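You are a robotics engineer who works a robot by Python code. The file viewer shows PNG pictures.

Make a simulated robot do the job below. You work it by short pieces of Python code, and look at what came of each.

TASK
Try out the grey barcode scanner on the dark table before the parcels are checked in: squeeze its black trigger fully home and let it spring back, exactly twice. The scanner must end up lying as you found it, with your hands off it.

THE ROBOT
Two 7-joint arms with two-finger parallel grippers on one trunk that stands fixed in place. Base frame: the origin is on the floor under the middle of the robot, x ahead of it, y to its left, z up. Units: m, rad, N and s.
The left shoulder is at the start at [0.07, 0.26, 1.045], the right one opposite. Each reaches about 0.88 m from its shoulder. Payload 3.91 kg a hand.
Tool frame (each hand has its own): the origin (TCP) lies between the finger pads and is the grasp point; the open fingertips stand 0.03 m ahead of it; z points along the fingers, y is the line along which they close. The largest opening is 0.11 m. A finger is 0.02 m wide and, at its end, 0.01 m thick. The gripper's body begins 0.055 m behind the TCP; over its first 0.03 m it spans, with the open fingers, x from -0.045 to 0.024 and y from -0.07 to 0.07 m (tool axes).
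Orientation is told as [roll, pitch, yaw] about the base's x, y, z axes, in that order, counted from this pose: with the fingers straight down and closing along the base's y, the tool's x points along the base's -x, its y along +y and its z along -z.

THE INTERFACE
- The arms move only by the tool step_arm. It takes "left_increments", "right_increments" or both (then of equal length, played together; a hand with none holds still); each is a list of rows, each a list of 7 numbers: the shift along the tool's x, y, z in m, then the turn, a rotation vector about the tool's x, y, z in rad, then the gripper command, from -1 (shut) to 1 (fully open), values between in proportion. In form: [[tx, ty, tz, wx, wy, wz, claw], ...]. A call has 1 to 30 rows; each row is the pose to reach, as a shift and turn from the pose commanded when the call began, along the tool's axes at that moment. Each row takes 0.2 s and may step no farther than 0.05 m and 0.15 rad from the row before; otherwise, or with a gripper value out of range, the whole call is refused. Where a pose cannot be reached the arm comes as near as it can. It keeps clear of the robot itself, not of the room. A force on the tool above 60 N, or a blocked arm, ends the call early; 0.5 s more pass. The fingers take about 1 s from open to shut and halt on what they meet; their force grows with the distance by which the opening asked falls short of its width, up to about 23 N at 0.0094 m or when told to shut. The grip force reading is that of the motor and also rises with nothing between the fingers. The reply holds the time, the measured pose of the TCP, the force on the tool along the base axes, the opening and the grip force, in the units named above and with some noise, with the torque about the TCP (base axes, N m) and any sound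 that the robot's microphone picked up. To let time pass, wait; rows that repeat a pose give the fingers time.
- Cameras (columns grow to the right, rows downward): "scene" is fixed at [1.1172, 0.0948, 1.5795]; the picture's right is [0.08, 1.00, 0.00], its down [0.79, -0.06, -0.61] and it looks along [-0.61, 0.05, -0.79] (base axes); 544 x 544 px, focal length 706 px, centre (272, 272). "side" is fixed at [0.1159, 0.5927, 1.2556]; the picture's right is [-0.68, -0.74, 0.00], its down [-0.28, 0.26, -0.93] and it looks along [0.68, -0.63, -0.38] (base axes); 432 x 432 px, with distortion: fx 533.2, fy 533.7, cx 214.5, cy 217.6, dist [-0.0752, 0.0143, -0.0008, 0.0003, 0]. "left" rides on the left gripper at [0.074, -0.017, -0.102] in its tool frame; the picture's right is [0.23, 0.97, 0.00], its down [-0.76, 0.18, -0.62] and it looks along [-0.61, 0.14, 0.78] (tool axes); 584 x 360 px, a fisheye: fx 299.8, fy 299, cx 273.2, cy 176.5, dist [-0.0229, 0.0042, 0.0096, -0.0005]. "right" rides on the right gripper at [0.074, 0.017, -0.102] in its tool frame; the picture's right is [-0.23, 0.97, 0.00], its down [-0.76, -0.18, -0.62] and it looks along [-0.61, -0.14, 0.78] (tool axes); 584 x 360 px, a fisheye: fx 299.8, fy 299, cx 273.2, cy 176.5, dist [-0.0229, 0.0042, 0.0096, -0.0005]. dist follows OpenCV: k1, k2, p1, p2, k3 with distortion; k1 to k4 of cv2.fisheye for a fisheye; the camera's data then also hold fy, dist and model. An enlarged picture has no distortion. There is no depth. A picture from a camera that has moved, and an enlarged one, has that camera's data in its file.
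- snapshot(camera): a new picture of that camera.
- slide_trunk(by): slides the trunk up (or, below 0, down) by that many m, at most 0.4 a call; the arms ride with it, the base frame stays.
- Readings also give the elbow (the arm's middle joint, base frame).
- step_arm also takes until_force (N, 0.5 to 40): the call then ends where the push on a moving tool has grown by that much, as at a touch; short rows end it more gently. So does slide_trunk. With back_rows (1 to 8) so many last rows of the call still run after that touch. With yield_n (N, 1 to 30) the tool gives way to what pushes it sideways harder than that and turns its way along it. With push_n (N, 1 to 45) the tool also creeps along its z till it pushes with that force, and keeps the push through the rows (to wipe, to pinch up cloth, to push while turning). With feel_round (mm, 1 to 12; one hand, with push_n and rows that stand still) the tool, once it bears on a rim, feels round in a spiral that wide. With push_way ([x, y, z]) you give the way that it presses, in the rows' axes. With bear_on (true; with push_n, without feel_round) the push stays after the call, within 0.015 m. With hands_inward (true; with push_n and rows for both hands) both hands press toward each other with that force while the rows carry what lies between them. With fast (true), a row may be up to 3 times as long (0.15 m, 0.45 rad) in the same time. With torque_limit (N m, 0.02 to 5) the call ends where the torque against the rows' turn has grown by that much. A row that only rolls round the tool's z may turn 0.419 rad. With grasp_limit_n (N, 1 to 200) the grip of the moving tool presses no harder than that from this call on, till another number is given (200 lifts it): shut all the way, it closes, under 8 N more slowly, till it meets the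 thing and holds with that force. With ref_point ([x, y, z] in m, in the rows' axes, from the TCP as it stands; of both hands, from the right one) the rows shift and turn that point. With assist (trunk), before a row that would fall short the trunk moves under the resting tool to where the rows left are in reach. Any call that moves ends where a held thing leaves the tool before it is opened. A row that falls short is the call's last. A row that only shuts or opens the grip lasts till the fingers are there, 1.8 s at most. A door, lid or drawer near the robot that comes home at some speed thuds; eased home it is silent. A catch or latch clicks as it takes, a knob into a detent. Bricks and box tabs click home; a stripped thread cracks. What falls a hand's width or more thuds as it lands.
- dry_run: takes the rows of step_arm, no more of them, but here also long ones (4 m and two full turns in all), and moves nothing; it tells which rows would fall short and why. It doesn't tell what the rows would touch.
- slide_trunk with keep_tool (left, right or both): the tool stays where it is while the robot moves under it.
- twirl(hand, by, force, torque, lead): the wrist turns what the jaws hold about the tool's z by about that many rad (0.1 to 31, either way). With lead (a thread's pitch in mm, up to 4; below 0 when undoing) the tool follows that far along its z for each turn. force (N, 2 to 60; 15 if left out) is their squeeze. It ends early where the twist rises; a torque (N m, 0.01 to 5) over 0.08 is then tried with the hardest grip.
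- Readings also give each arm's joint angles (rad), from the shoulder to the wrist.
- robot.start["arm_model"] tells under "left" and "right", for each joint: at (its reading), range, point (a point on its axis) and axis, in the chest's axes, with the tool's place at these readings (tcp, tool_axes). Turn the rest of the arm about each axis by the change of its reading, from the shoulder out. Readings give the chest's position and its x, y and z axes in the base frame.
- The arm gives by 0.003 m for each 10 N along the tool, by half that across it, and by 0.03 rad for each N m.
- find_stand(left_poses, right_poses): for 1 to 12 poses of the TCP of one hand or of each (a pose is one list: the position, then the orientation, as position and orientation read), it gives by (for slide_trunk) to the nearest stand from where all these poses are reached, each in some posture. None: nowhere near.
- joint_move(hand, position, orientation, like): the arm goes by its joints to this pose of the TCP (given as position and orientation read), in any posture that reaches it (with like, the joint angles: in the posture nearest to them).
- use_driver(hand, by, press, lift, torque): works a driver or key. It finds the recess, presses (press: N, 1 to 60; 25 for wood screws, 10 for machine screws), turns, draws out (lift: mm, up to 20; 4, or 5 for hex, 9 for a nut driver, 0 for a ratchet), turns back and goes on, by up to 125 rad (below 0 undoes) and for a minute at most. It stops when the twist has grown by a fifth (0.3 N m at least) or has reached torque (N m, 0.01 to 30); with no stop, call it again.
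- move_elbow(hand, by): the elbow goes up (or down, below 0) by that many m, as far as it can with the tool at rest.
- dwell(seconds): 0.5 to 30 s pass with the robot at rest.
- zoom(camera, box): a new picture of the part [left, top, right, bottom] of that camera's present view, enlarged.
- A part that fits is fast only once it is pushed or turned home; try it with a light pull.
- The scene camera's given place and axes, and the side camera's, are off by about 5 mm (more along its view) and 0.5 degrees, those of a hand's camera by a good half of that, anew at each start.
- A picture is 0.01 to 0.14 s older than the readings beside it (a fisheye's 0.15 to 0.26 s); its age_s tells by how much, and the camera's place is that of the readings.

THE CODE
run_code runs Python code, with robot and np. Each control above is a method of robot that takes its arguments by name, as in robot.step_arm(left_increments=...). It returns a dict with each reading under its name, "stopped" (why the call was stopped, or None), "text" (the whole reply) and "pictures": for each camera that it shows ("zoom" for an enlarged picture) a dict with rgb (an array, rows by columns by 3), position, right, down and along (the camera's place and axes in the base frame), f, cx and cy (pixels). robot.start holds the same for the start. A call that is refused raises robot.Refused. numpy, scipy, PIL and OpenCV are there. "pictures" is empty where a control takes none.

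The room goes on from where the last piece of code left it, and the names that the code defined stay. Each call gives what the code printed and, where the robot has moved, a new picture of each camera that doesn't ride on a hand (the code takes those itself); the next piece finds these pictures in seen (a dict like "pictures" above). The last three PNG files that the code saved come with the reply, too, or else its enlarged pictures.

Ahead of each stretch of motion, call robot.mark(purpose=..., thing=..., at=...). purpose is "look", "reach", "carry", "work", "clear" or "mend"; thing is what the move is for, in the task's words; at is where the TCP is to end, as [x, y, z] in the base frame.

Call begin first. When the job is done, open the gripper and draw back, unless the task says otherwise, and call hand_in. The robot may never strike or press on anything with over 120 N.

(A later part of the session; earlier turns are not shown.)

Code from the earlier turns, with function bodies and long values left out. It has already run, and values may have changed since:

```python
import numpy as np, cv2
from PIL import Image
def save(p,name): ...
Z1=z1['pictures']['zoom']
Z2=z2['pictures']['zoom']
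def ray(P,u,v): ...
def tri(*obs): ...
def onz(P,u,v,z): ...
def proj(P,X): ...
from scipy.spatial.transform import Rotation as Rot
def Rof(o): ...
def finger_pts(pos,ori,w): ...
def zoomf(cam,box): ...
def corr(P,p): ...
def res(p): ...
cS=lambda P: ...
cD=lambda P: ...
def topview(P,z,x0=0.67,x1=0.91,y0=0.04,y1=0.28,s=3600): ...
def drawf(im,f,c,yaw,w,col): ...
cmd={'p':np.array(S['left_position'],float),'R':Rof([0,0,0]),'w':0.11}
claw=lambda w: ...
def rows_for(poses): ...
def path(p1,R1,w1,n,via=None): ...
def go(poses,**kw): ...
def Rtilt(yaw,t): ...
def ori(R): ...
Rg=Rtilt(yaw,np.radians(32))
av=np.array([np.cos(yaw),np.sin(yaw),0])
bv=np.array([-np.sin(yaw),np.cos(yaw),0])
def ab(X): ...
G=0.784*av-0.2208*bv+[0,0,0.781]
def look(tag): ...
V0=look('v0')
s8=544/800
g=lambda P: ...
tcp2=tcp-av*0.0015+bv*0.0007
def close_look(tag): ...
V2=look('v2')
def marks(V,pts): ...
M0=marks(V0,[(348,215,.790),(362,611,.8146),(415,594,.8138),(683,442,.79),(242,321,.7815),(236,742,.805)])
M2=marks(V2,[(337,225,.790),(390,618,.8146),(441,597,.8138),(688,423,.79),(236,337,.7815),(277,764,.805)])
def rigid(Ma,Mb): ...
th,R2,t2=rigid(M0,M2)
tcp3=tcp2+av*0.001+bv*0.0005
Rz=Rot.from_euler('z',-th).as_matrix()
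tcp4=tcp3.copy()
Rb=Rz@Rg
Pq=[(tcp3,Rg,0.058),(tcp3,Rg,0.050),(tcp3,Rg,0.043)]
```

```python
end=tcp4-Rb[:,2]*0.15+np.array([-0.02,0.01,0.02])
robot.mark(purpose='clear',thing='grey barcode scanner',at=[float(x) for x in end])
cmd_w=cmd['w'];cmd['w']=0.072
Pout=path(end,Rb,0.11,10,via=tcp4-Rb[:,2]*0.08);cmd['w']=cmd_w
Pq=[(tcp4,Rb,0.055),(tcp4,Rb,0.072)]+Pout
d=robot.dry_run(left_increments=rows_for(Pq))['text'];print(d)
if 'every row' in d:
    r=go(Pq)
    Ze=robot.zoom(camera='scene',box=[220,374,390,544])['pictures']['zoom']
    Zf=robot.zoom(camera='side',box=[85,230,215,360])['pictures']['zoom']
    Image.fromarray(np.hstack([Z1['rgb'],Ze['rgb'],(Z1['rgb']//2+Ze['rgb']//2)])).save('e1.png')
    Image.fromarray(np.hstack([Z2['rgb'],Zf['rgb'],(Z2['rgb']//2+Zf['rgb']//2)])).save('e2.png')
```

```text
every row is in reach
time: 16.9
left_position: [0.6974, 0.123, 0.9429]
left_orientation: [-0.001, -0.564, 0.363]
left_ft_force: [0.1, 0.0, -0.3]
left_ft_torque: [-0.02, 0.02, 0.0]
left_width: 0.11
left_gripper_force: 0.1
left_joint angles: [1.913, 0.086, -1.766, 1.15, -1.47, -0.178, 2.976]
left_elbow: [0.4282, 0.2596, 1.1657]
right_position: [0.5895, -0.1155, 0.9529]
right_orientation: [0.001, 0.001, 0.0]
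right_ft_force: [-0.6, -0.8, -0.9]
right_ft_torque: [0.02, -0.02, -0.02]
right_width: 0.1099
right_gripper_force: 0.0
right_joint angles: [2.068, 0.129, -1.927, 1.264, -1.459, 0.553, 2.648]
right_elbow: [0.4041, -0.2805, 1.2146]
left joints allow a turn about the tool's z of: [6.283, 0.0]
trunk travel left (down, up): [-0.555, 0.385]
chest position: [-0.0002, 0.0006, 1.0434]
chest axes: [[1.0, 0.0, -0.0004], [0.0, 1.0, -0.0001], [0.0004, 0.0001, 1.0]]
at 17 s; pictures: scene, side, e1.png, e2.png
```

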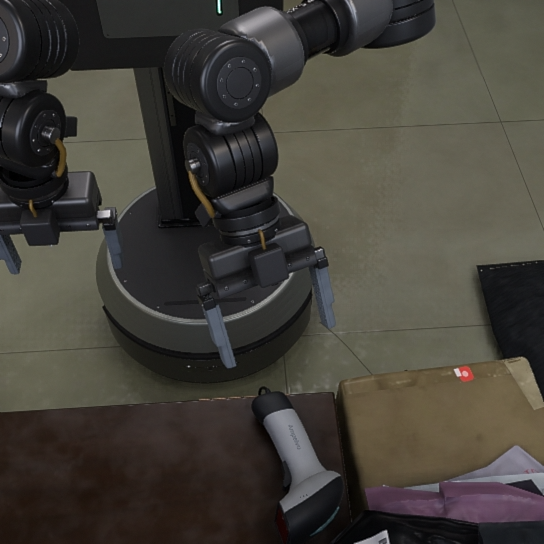

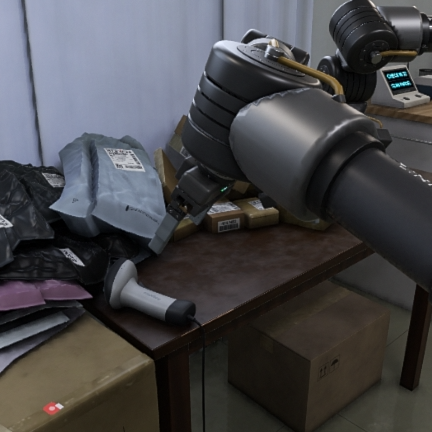

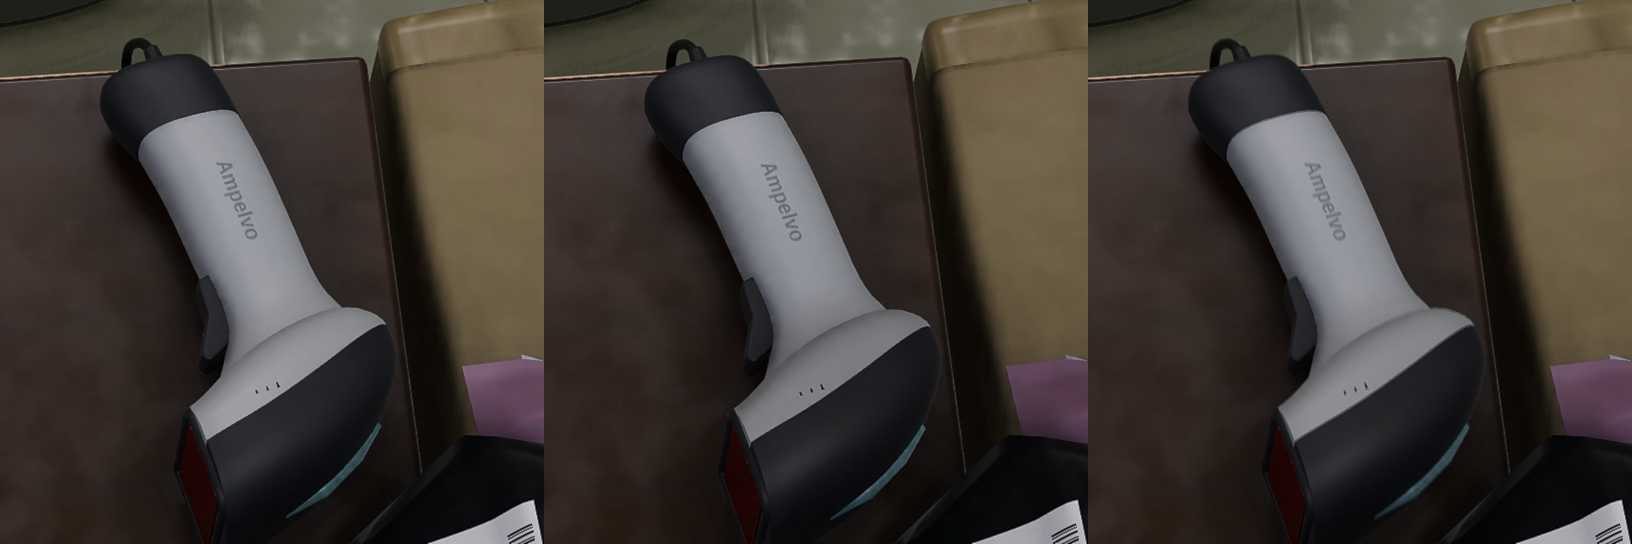

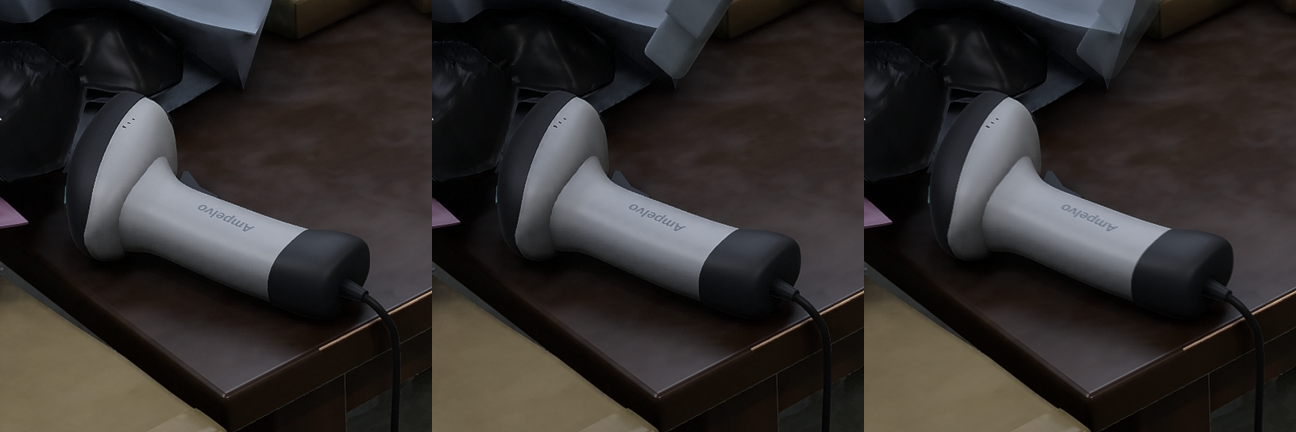

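Request:
hand_in()

```text
Handed in.
```

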